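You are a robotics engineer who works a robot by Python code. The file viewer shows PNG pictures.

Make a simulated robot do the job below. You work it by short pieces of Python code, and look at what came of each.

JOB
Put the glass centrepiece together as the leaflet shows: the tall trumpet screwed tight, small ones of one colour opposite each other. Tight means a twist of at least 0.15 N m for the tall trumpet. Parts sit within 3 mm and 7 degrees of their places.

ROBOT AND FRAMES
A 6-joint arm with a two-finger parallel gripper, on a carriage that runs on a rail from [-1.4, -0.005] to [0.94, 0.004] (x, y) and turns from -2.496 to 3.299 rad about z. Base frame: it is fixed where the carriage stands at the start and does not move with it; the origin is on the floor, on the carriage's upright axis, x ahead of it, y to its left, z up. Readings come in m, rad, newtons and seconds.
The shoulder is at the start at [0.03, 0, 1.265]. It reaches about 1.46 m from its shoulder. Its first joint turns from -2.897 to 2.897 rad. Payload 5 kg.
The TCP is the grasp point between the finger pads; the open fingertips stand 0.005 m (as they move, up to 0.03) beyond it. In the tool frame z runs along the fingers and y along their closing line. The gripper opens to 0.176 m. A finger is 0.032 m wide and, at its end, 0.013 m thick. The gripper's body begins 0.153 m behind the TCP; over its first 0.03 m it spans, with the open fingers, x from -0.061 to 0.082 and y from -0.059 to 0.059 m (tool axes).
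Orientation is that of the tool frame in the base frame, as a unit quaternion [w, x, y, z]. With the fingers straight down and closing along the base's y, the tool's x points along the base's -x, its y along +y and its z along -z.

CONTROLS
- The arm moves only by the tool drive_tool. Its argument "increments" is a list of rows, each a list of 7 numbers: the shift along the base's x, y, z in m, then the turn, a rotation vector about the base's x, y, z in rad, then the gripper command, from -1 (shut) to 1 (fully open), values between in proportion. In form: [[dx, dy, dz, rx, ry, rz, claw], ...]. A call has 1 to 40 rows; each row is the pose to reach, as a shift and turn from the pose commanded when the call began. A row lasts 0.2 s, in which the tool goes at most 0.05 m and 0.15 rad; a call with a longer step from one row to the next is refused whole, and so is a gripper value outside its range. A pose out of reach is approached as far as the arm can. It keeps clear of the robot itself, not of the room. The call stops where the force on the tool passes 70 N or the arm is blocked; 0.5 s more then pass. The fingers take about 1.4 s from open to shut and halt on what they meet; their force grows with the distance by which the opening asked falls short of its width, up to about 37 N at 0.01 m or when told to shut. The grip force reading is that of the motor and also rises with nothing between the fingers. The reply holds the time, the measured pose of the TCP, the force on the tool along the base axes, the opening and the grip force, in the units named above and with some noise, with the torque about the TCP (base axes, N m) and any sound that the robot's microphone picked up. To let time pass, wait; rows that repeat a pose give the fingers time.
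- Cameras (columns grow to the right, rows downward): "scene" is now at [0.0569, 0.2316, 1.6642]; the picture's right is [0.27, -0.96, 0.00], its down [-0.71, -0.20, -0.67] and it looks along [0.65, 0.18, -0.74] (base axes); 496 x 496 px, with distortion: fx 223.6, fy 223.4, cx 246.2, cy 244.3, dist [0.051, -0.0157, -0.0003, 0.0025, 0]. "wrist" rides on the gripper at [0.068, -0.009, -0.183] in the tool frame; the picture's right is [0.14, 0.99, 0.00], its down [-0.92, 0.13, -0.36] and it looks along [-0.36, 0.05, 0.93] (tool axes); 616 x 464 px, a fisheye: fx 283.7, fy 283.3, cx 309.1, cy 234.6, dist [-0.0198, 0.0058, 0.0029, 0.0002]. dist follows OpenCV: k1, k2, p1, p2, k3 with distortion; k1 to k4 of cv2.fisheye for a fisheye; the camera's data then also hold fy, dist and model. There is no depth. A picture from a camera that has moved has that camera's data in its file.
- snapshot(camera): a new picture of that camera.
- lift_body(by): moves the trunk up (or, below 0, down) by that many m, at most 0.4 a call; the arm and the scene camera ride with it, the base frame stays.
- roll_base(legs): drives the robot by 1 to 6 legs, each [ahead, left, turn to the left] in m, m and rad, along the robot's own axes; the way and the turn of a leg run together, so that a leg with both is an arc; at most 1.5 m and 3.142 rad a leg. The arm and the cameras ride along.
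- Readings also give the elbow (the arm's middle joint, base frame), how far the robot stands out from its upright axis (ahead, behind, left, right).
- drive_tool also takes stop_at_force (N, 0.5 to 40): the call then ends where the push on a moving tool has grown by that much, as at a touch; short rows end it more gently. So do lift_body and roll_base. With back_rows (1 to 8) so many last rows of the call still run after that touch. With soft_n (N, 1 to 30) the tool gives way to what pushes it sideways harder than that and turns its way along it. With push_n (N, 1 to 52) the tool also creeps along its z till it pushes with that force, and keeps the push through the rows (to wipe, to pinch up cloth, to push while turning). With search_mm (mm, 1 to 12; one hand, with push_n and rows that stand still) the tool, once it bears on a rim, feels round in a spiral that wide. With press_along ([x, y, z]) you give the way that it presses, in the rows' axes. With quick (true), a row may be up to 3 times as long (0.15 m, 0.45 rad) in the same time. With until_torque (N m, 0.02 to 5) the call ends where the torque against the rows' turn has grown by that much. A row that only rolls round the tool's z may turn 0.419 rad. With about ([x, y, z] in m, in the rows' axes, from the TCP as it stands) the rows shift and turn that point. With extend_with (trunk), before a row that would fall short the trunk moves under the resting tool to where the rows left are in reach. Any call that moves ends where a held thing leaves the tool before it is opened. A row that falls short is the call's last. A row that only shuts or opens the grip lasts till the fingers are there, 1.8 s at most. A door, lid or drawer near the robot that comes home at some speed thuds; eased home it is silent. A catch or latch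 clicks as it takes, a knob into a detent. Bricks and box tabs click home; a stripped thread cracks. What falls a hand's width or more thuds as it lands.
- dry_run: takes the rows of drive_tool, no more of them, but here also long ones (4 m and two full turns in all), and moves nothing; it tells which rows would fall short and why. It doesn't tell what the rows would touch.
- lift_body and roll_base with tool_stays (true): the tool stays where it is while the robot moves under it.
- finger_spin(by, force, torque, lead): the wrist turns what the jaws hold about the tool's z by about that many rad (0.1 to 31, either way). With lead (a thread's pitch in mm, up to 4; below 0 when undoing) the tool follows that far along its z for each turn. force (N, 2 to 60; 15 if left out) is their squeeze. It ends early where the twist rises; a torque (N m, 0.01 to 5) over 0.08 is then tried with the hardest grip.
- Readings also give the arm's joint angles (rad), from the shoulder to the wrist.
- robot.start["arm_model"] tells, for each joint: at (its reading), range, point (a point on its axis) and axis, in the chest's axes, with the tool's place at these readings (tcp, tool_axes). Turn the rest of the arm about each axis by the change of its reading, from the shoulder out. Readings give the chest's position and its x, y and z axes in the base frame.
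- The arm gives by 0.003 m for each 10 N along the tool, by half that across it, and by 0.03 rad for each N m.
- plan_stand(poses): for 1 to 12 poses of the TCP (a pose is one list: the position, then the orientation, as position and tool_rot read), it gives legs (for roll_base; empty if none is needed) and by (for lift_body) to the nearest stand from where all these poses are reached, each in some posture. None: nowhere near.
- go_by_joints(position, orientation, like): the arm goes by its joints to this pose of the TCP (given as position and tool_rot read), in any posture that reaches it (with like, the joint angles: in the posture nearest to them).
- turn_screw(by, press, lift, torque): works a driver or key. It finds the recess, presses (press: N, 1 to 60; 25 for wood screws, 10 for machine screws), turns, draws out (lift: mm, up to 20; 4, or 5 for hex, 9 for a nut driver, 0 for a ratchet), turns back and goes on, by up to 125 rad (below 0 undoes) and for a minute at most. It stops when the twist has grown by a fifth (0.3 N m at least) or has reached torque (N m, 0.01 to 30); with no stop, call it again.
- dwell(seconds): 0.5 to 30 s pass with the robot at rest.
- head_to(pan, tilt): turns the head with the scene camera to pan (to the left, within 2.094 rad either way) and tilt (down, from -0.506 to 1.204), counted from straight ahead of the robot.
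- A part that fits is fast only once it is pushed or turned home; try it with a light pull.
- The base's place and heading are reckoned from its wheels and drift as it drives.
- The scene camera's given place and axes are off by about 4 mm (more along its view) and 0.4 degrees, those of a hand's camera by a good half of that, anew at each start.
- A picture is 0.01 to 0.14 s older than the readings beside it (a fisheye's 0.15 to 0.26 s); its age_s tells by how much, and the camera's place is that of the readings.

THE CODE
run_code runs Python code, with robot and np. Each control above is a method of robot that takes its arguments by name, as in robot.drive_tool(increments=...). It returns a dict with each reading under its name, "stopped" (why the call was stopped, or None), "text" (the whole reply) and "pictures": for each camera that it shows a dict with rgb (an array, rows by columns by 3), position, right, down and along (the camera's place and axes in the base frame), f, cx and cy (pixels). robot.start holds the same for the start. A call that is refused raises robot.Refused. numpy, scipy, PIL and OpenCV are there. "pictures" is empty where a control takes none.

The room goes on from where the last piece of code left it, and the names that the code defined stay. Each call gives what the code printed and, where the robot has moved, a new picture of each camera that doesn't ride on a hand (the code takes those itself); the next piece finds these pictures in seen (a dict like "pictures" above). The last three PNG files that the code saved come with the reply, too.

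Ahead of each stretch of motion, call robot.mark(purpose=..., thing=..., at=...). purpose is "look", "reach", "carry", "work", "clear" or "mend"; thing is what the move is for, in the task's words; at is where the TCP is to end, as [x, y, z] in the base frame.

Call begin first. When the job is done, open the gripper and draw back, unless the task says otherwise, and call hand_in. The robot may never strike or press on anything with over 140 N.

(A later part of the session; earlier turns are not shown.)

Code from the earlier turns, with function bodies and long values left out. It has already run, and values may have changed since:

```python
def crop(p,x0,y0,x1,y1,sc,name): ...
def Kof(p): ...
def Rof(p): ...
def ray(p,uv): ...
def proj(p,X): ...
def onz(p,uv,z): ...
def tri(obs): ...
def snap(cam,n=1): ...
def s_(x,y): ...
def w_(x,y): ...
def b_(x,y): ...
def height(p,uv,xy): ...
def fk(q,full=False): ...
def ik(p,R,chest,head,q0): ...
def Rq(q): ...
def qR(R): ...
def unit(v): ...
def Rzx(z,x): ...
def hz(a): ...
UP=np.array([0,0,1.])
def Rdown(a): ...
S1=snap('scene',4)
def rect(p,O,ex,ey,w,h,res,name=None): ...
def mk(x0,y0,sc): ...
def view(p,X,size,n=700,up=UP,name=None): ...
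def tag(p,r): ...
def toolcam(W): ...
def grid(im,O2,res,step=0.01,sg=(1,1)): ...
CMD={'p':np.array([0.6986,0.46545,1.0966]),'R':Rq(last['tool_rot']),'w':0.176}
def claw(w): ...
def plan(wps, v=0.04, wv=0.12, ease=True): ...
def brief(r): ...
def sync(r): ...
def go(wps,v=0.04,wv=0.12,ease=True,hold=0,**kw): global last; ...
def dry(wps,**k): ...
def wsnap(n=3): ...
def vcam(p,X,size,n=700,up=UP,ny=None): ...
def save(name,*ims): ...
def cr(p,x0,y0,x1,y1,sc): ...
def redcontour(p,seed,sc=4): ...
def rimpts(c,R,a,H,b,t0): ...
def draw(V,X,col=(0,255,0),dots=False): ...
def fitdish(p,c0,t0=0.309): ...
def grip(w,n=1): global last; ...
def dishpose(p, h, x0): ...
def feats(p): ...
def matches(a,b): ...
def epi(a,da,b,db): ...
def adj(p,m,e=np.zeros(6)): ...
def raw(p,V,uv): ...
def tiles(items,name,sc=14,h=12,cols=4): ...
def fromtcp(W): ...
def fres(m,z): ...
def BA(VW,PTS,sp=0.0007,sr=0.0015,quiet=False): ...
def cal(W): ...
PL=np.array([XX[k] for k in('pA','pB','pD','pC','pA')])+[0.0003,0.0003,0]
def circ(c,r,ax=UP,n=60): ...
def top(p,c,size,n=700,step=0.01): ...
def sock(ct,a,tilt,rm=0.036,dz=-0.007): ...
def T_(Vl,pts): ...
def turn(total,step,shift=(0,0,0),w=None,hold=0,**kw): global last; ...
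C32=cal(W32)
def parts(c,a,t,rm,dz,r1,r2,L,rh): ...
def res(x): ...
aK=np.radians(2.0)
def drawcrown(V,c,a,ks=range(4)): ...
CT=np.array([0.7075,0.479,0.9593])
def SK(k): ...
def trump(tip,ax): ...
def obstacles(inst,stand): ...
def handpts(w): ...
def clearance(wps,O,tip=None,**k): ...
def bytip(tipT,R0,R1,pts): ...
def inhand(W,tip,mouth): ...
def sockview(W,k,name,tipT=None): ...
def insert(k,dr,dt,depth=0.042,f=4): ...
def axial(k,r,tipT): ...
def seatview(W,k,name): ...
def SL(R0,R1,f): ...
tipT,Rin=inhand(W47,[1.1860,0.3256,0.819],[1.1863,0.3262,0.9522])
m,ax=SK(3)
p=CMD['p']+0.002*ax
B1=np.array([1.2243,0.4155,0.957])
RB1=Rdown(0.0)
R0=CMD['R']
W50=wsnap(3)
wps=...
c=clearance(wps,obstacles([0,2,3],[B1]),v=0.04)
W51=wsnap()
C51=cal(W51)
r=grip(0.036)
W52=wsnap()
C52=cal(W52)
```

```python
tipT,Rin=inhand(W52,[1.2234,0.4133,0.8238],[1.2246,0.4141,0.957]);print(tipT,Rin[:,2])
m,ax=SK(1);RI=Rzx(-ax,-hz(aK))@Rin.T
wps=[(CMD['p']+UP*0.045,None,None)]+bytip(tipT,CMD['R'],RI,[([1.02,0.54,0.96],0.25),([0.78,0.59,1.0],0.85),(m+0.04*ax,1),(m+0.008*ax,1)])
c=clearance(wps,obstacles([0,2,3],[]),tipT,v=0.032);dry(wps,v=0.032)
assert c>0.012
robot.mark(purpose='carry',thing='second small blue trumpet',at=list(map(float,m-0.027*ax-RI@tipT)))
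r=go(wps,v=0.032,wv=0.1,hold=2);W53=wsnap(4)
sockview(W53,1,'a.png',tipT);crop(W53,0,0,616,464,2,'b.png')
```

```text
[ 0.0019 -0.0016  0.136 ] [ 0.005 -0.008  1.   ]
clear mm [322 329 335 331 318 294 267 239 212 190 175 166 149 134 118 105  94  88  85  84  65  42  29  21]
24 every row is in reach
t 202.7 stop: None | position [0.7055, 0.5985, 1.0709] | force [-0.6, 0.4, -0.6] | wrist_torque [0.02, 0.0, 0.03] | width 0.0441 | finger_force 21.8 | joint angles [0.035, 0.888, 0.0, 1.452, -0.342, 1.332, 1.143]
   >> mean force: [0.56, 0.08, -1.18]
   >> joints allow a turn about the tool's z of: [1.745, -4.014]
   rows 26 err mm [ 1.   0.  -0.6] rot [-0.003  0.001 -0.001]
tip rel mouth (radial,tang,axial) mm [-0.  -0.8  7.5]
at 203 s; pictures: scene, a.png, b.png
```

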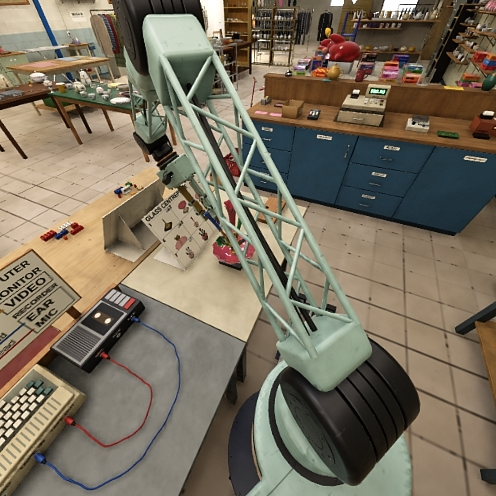

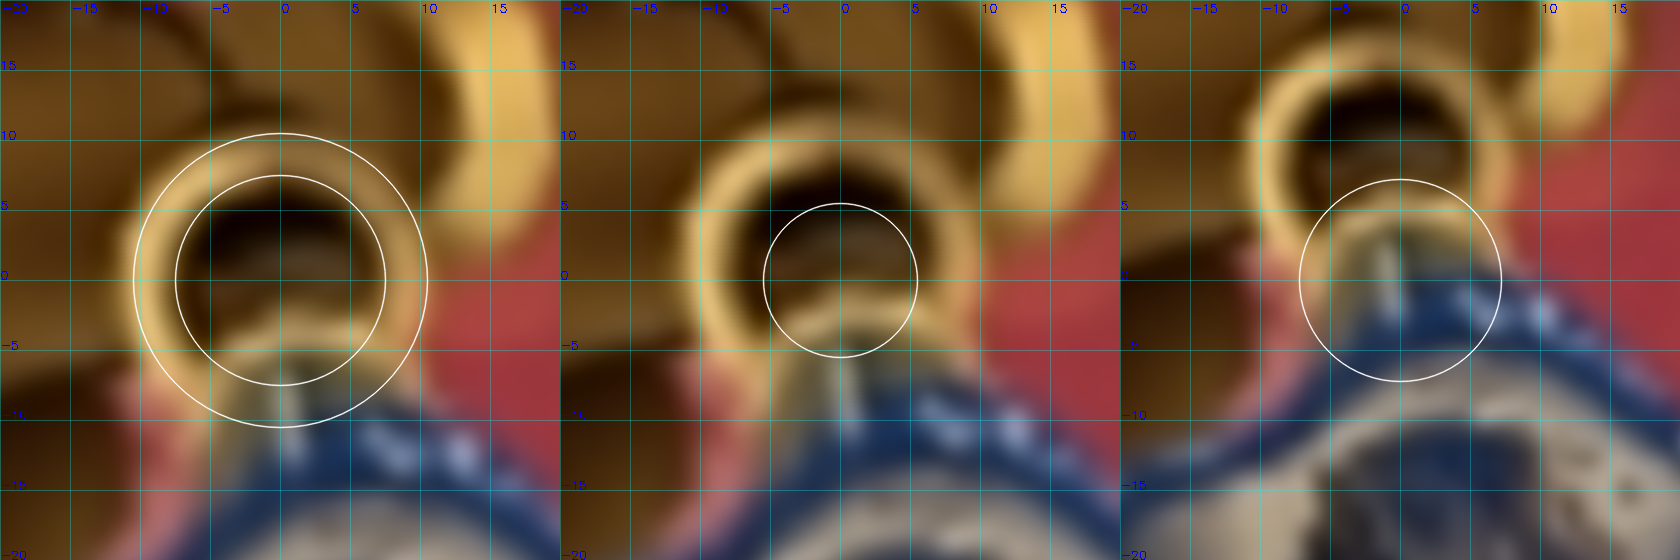

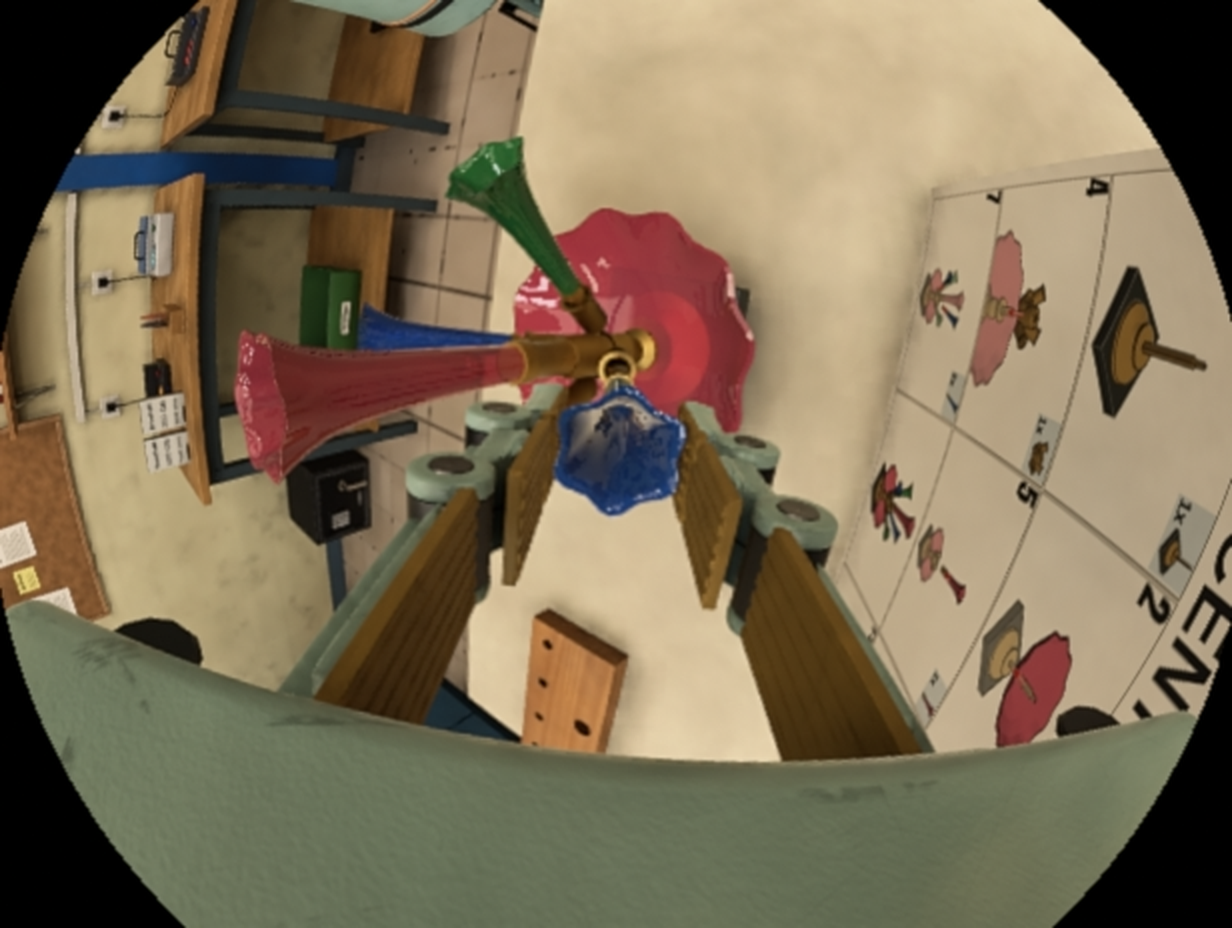

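```python
r=insert(1,-0.0006,0.0007,f=6);print(axial(1,r,tipT));W54=wsnap(3);sockview(W54,1,'a.png',tipT)
```

```text
t 206.0 stop: stopped in row 15: the force on the tool changed by as much as was asked; the commanded pose now lies on the row's line, as far along as the tool got | position [0.7057, 0.5774, 1.044] | force [-0.9, -0.3, 0.9] | wrist_torque [0.04, 0.04, -0.03] | width 0.0441 | finger_force 22.1 | joint angles [0.049, 0.895, 0.0, 1.51, -0.354, 1.267, 1.157]
   >> joints allow a turn about the tool's z of: [1.745, -4.014]
   >> stopped in row 15: the force on the tool changed by as much as was asked; the commanded pose now lies on the row's line, as far along as the tool got
   rows 15 err mm [1.  3.5 6.6] rot [-0.     0.    -0.003]
(-26.6, 0.6)
tip rel mouth (radial,tang,axial) mm [ -1.5  -0.2 -26.6]
at 206 s; pictures: scene, a.png
```

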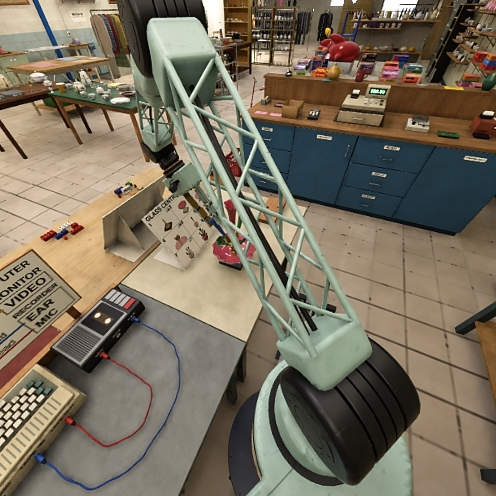

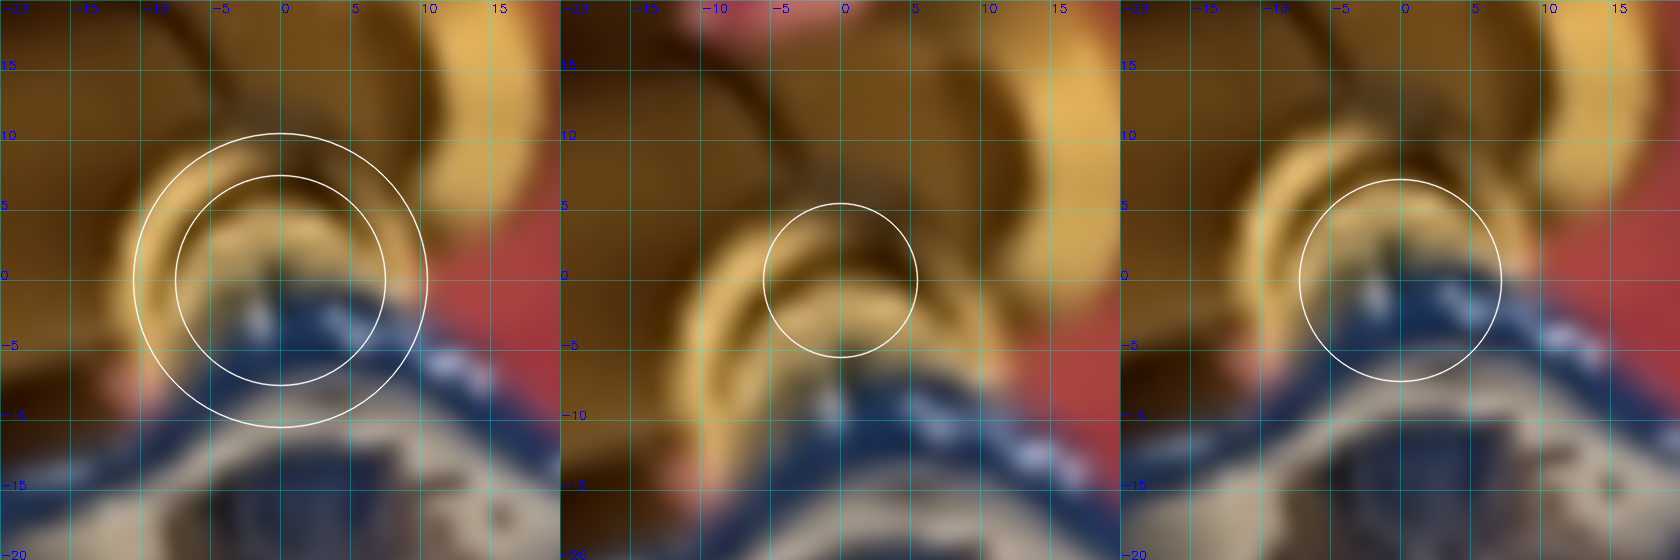

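```python
p=CMD['p'].copy();end=np.array([0.70,0.665,1.22])
robot.mark(purpose='clear',thing='second small blue trumpet',at=list(map(float,end)))
r=go([(p,None,0.068)],ease=False,hold=3);W55=wsnap(3);seatview(W55,1,'c.png')
wps=[(p+0.05*ax,None,0.078),(p+0.11*ax,None,0.1),(end,None,0.176)]
c=clearance(wps,obstacles([0,1,2,3],[]),v=0.025);dry(wps,v=0.025)
assert c>0.002
r=go(wps,v=0.025,hold=2);W56=wsnap(5);C56=cal(W56)
crop(W56,0,0,616,464,2,'a.png')
V=vcam(C56,CT+UP*0.05,0.36,1200);save('b.png',V)
```

```text
t 207.4 stop: None | position [0.7057, 0.5775, 1.044] | force [-0.1, -0.5, 0.4] | wrist_torque [-0.01, 0.01, -0.02] | width 0.0676 | finger_force 0.1 | joint angles [0.049, 0.895, 0.0, 1.51, -0.354, 1.267, 1.157]
   >> mean force: [0.2, 0.02, -0.13]
   >> joints allow a turn about the tool's z of: [1.745, -4.014]
   rows 4 err mm [0.  0.1 0. ] rot [0. 0. 0.]
clear mm [ 8 12 27 48 58 64 74 84 88 91]
10 every row is in reach
t 209.9 stop: None | position [0.6983, 0.6648, 1.2205] | force [-0.8, 0.9, 0.3] | wrist_torque [-0.01, 0.04, -0.05] | width 0.1756 | finger_force 0.0 | joint angles [-0.009, 0.843, 0.0, 1.19, -0.312, 1.634, 1.075]
   >> mean force: [0.03, -0.26, 0.54]
   >> joints allow a turn about the tool's z of: [1.92, -4.014]
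   rows 12 err mm [-1.7 -0.2  0.5] rot [-0.004 -0.001  0.004]
at 210 s; pictures: scene, c.png, a.png, b.png
```

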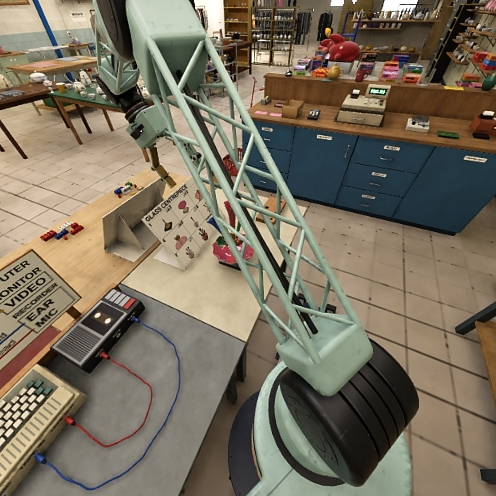

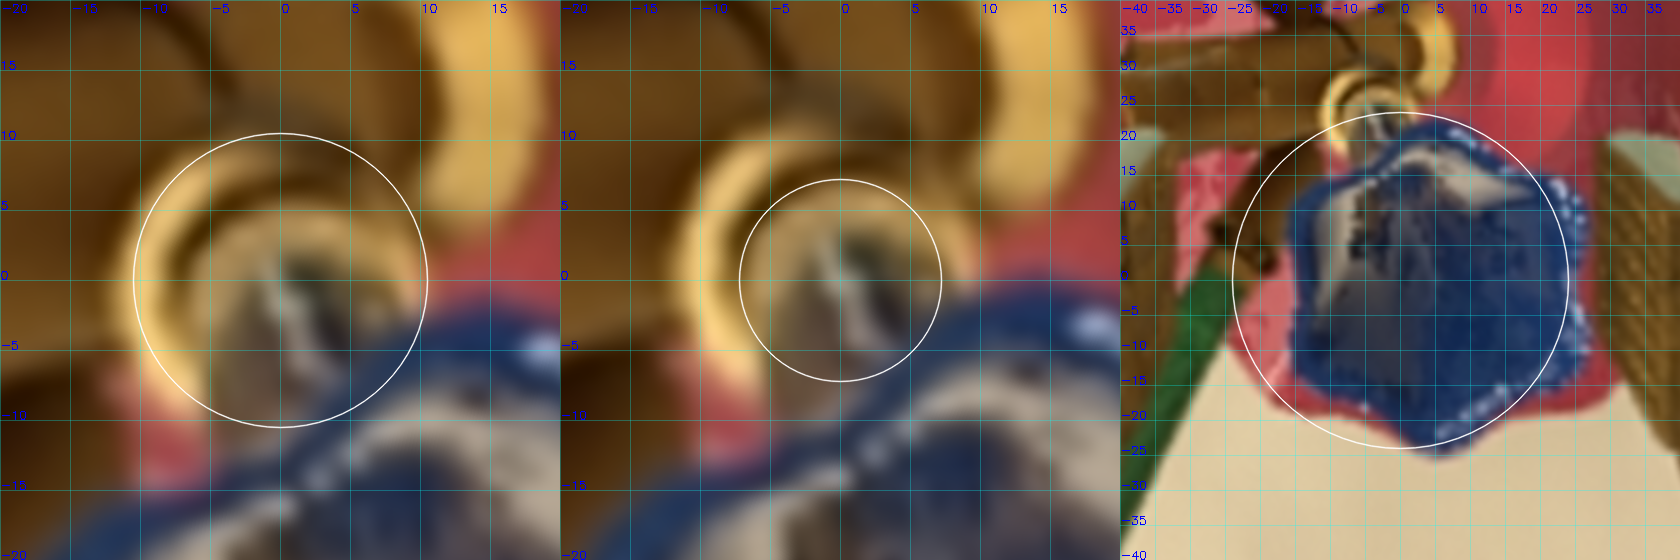

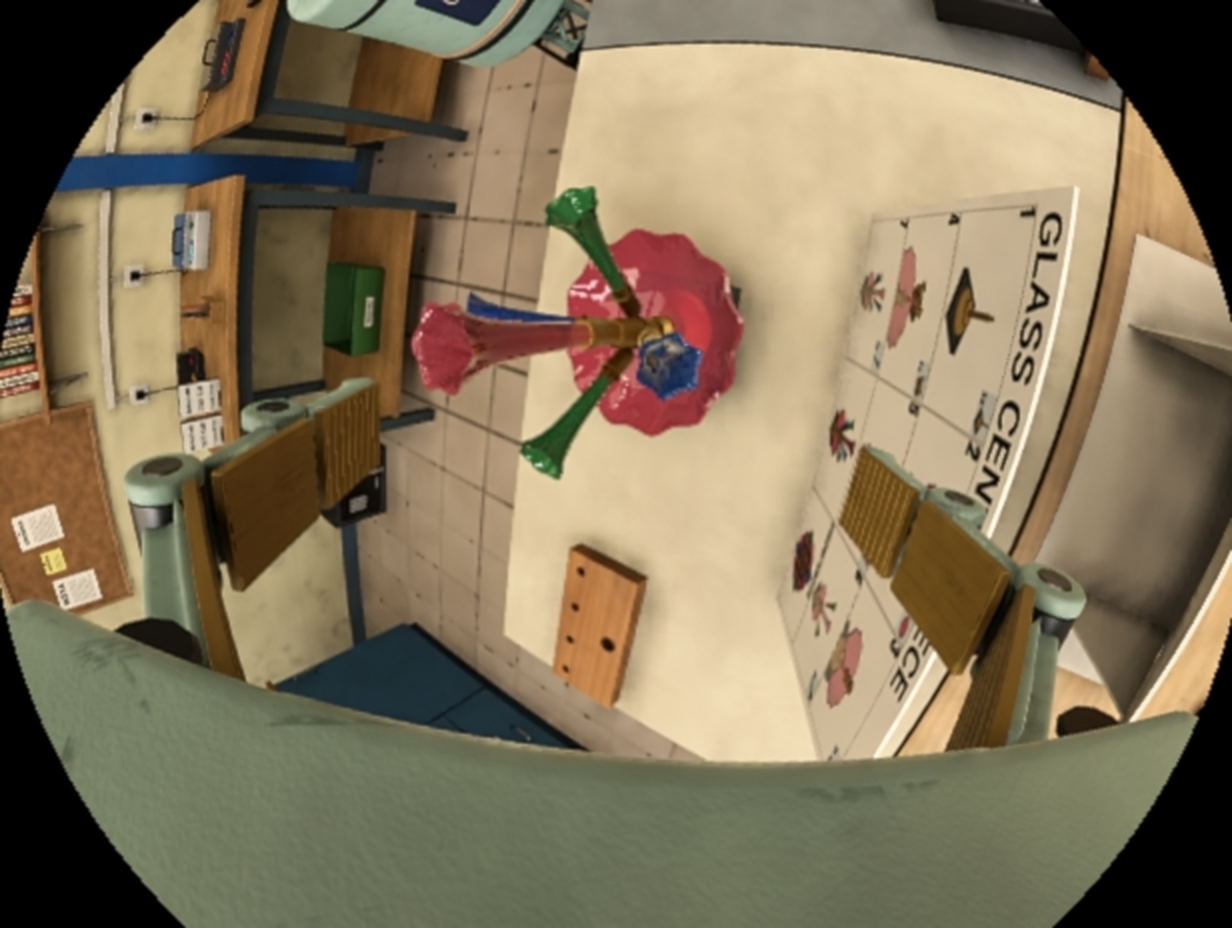

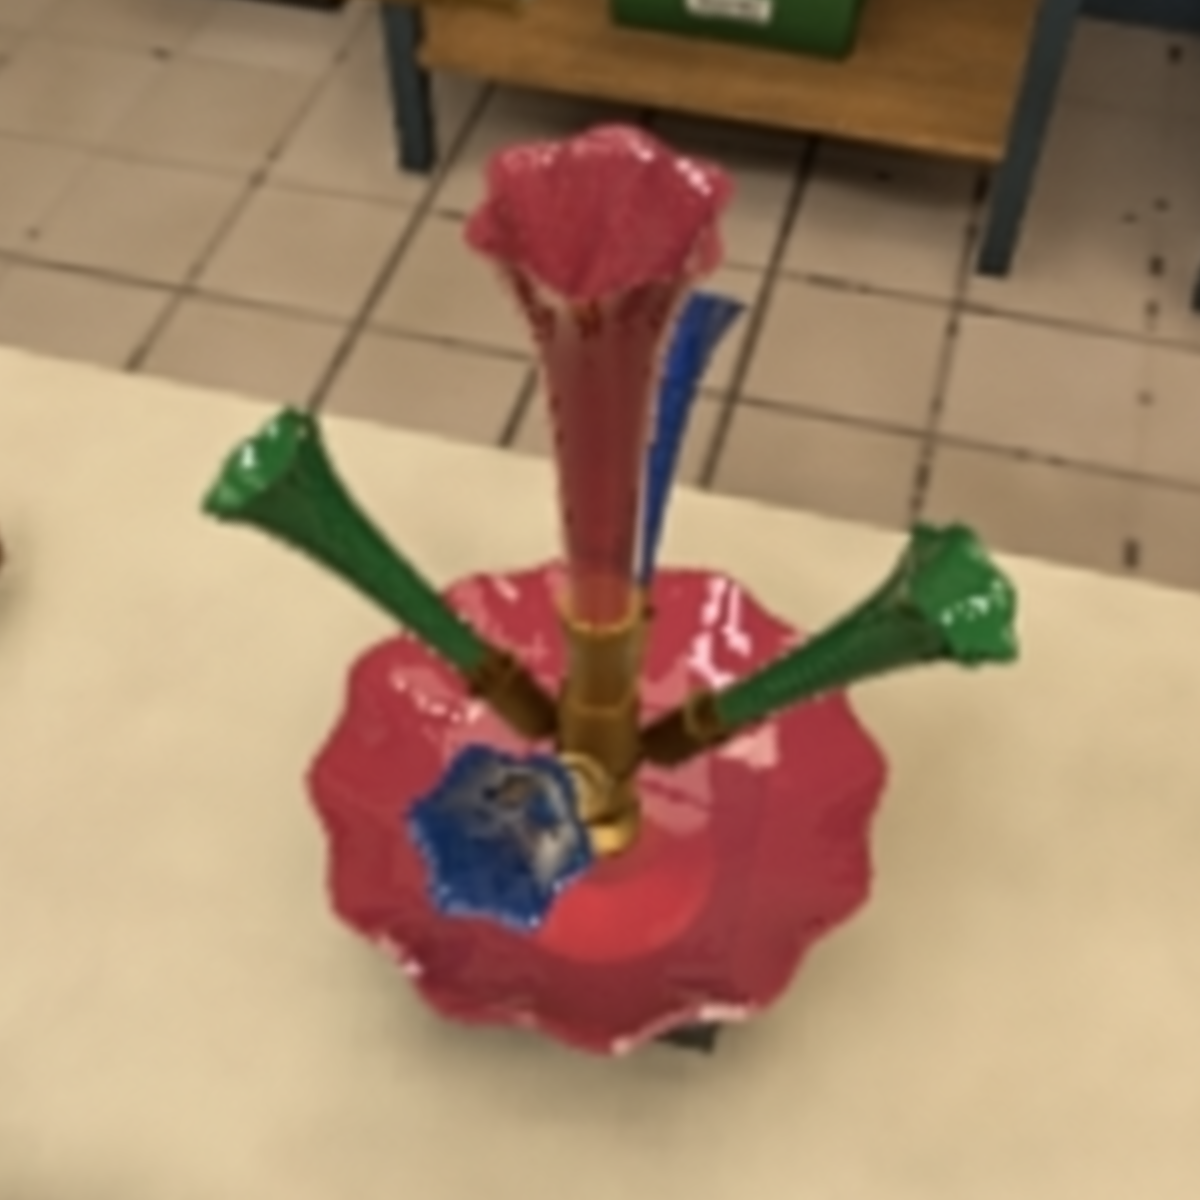

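```python
V=vcam(C56,CT+UP*0.05,0.36,1100)
draw(V,rimpts(CT,0.1001,0.0032,0.9035,0,0.3),(0,255,255));draw(V,circ(CT+UP*0.188,0.032),(0,255,255));draw(V,circ(CT+UP*0.042,0.012),(0,255,255))
for k in range(4):
    m,ax=SK(k);a=aK+k*np.pi/2;t=np.radians(37.8);ax2=hz(a)*np.sin(t)+UP*np.cos(t);pv=m-0.014*ax
    draw(V,circ(pv+0.12*ax2,0.024,ax2),(255,255,0));draw(V,circ(m,0.0105,ax),(255,255,0))
save('a.png',V)
save('b.png',top(C32,CT+UP*0.188,0.09,600),top(C56,CT+UP*0.188,0.09,600))
S4=snap('scene',4);save('c.png',cr(S1,0,150,320,496,2.5),cr(S4,0,150,320,496,2.5))
```

```text
at 210 s; pictures: a.png, b.png, c.png
```

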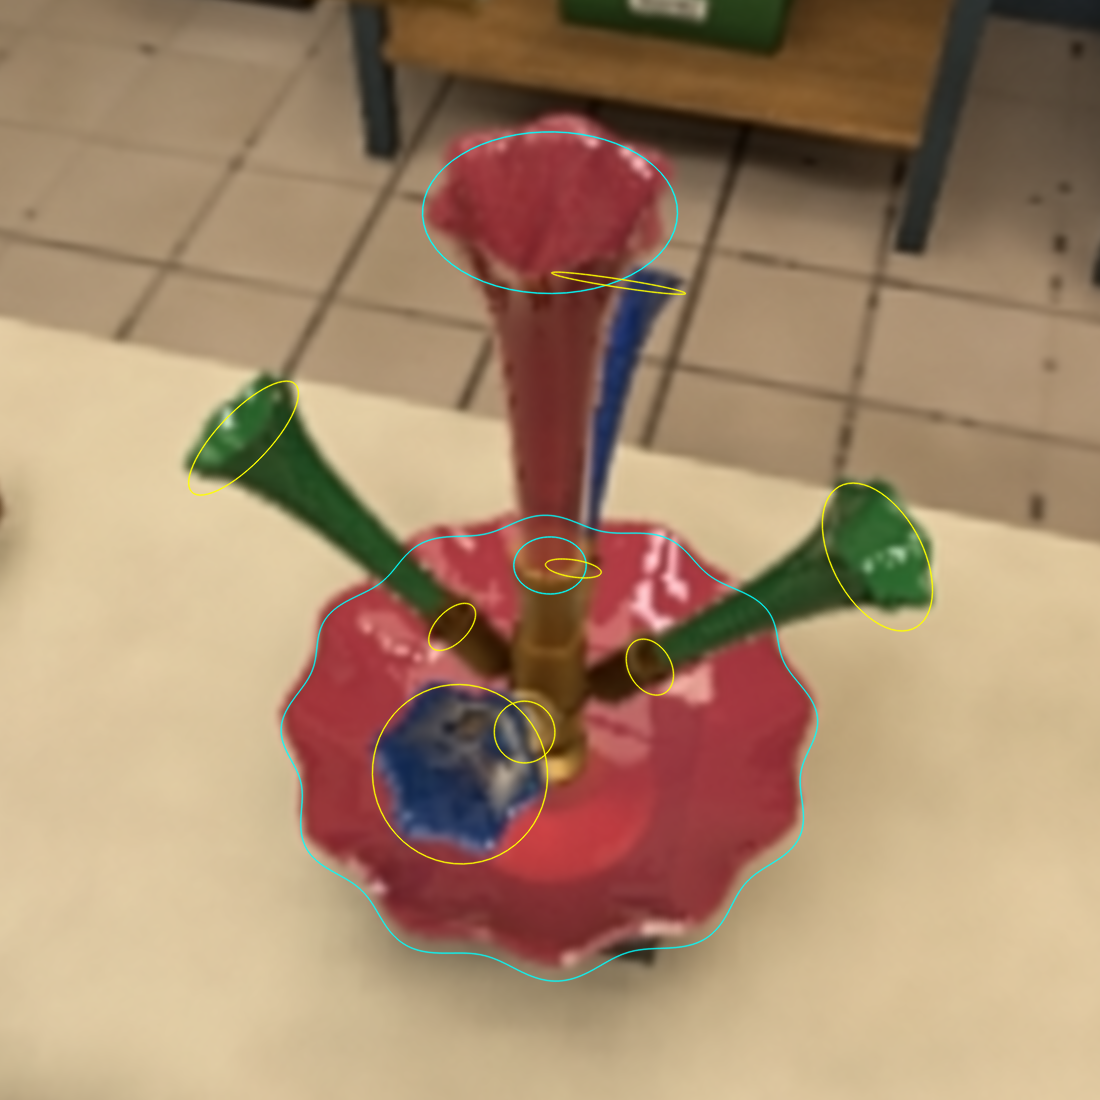

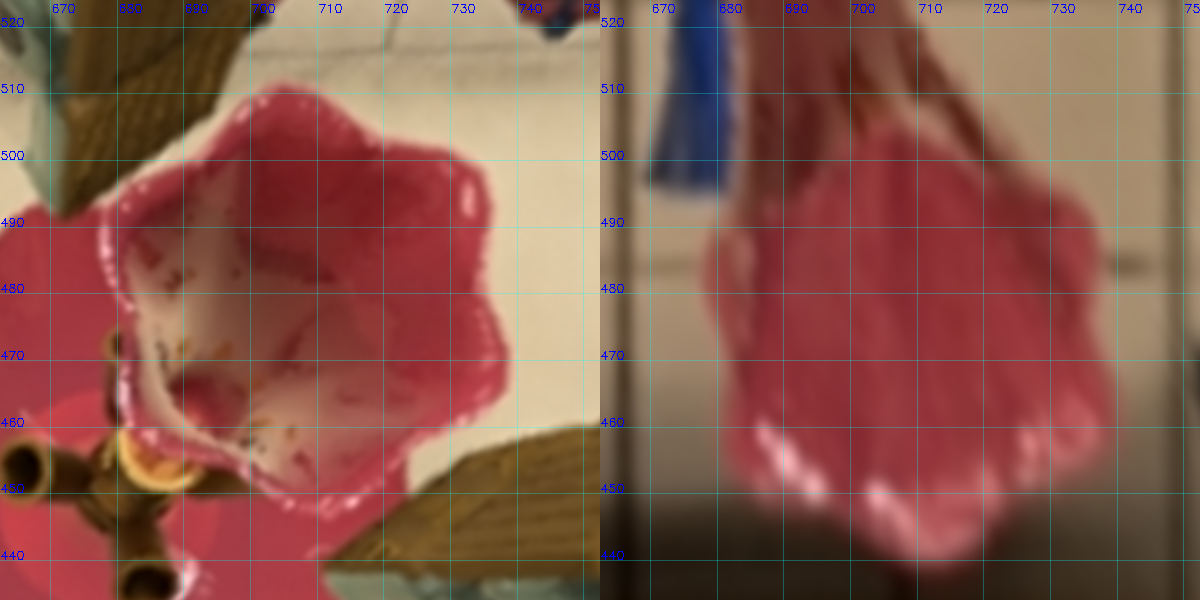

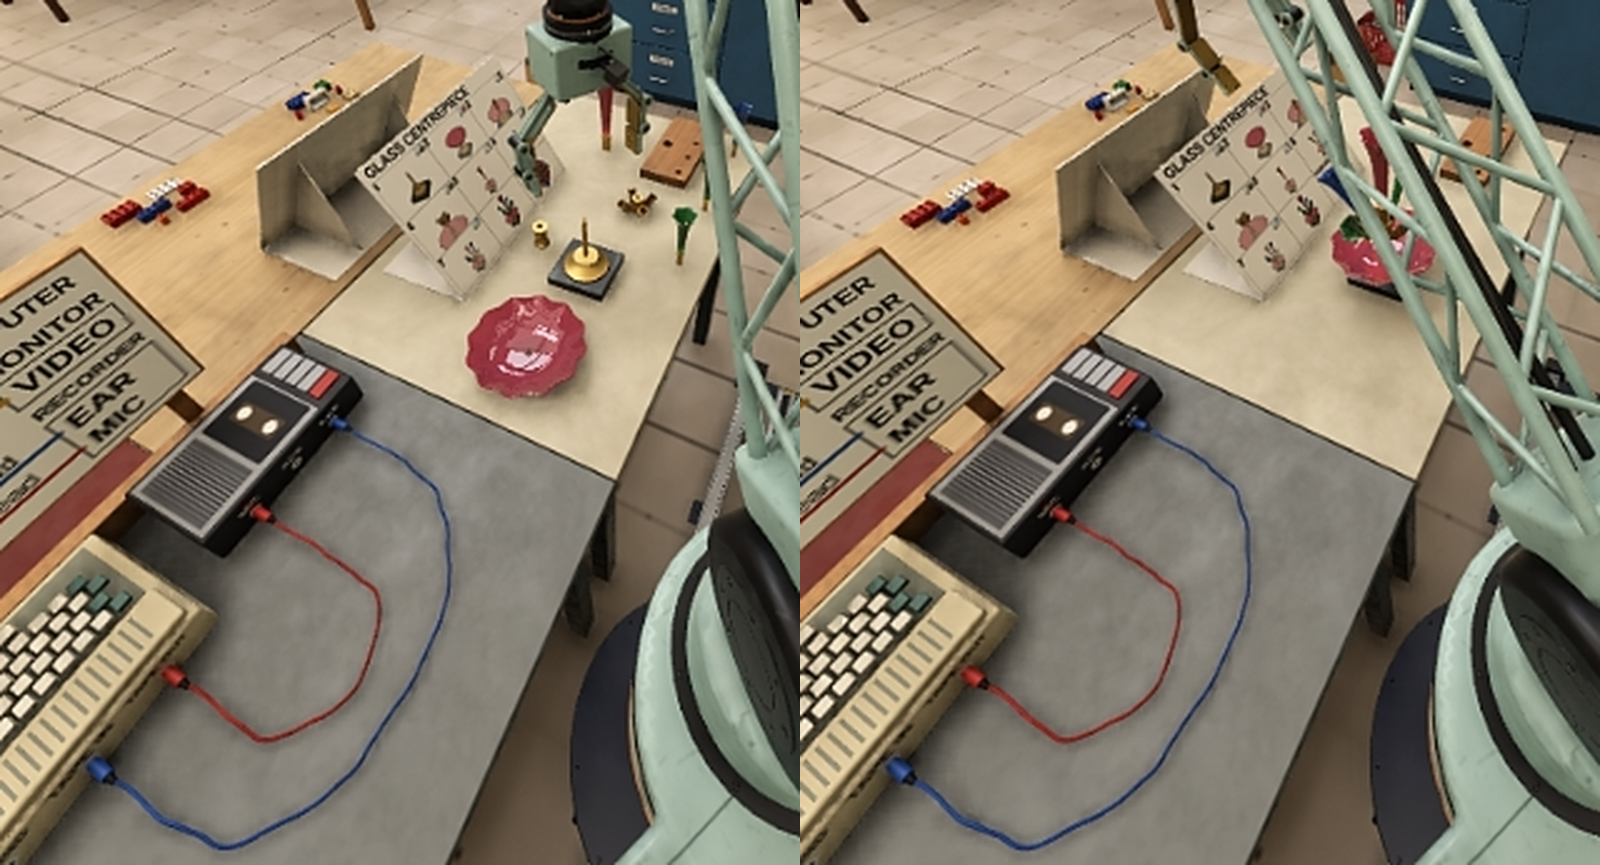

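```python
r=robot.dwell(seconds=1.0);last=r;brief(r)
W57=wsnap(5);C57=cal(W57)
V=vcam(C57,CT+UP*0.05,0.36,1100)
draw(V,rimpts(CT,0.1001,0.0032,0.9035,0,0.3),(0,255,255));draw(V,circ(CT+UP*0.188,0.032),(0,255,255));draw(V,PL-[0.001,0,0],(255,255,255))
for k in range(4):
    m,ax=SK(k);a=aK+k*np.pi/2;t=np.radians(37.8);ax2=hz(a)*np.sin(t)+UP*np.cos(t);pv=m-0.014*ax
    draw(V,circ(pv+0.12*ax2,0.024,ax2),(255,255,0));draw(V,circ(m,0.0105,ax),(255,255,0))
save('a.png',V)
```

```text
t 210.9 stop: None | position [0.6983, 0.6648, 1.2206] | force [-0.4, -0.1, 0.5] | wrist_torque [-0.06, 0.02, 0.01] | width 0.1756 | finger_force 0.0 | joint angles [-0.009, 0.845, 0.0, 1.189, -0.312, 1.637, 1.075]
   >> mean force: [0.26, 0.11, -0.05]
at 211 s; pictures: scene, a.png
```

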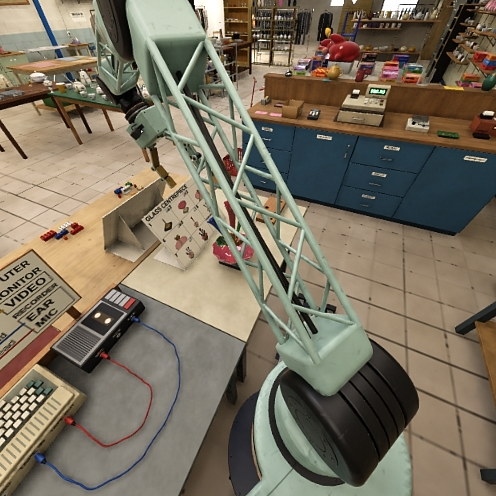

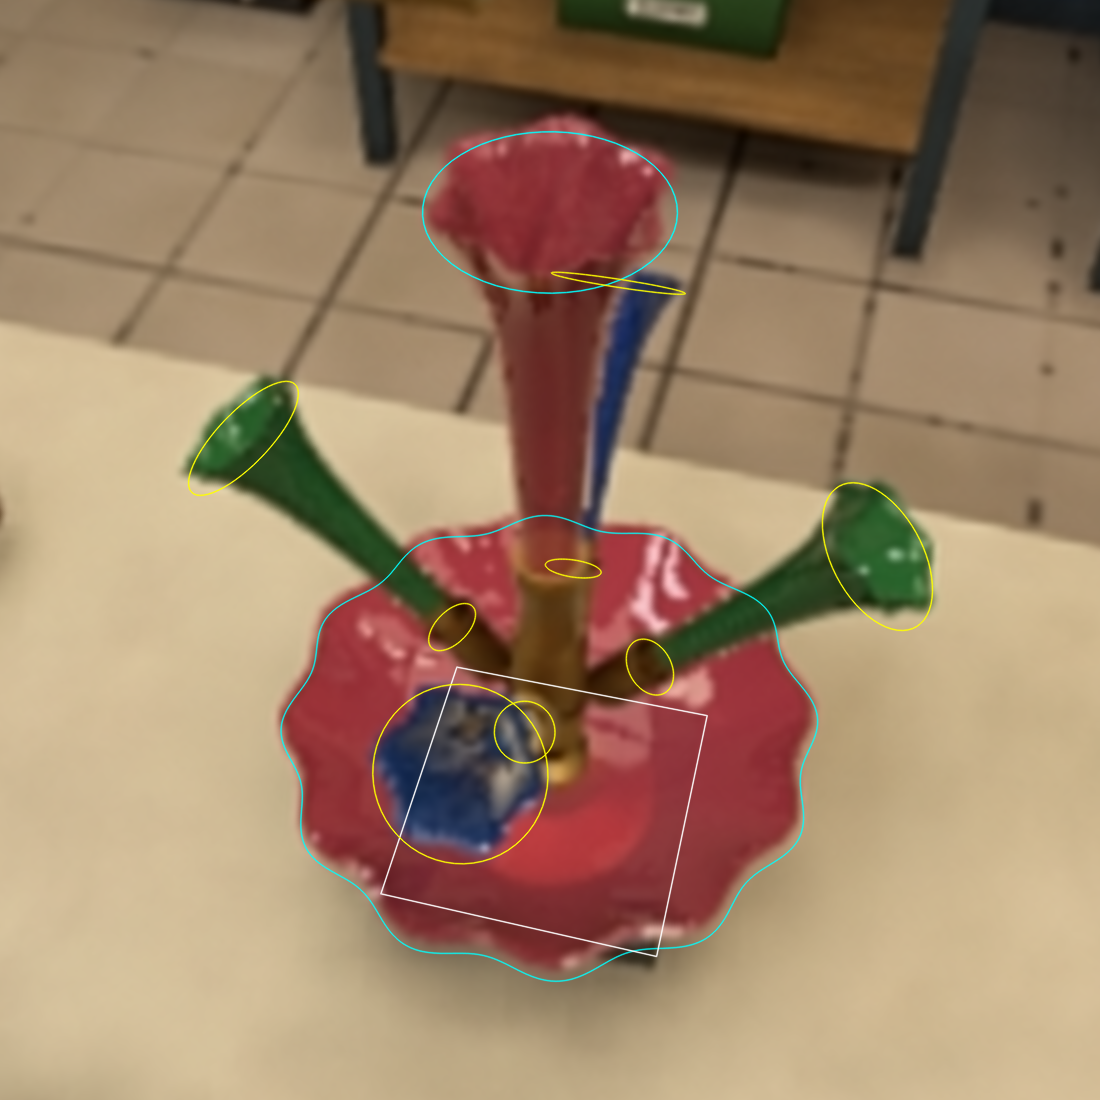

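Request:
hand_in()

```text
Handed in.
```

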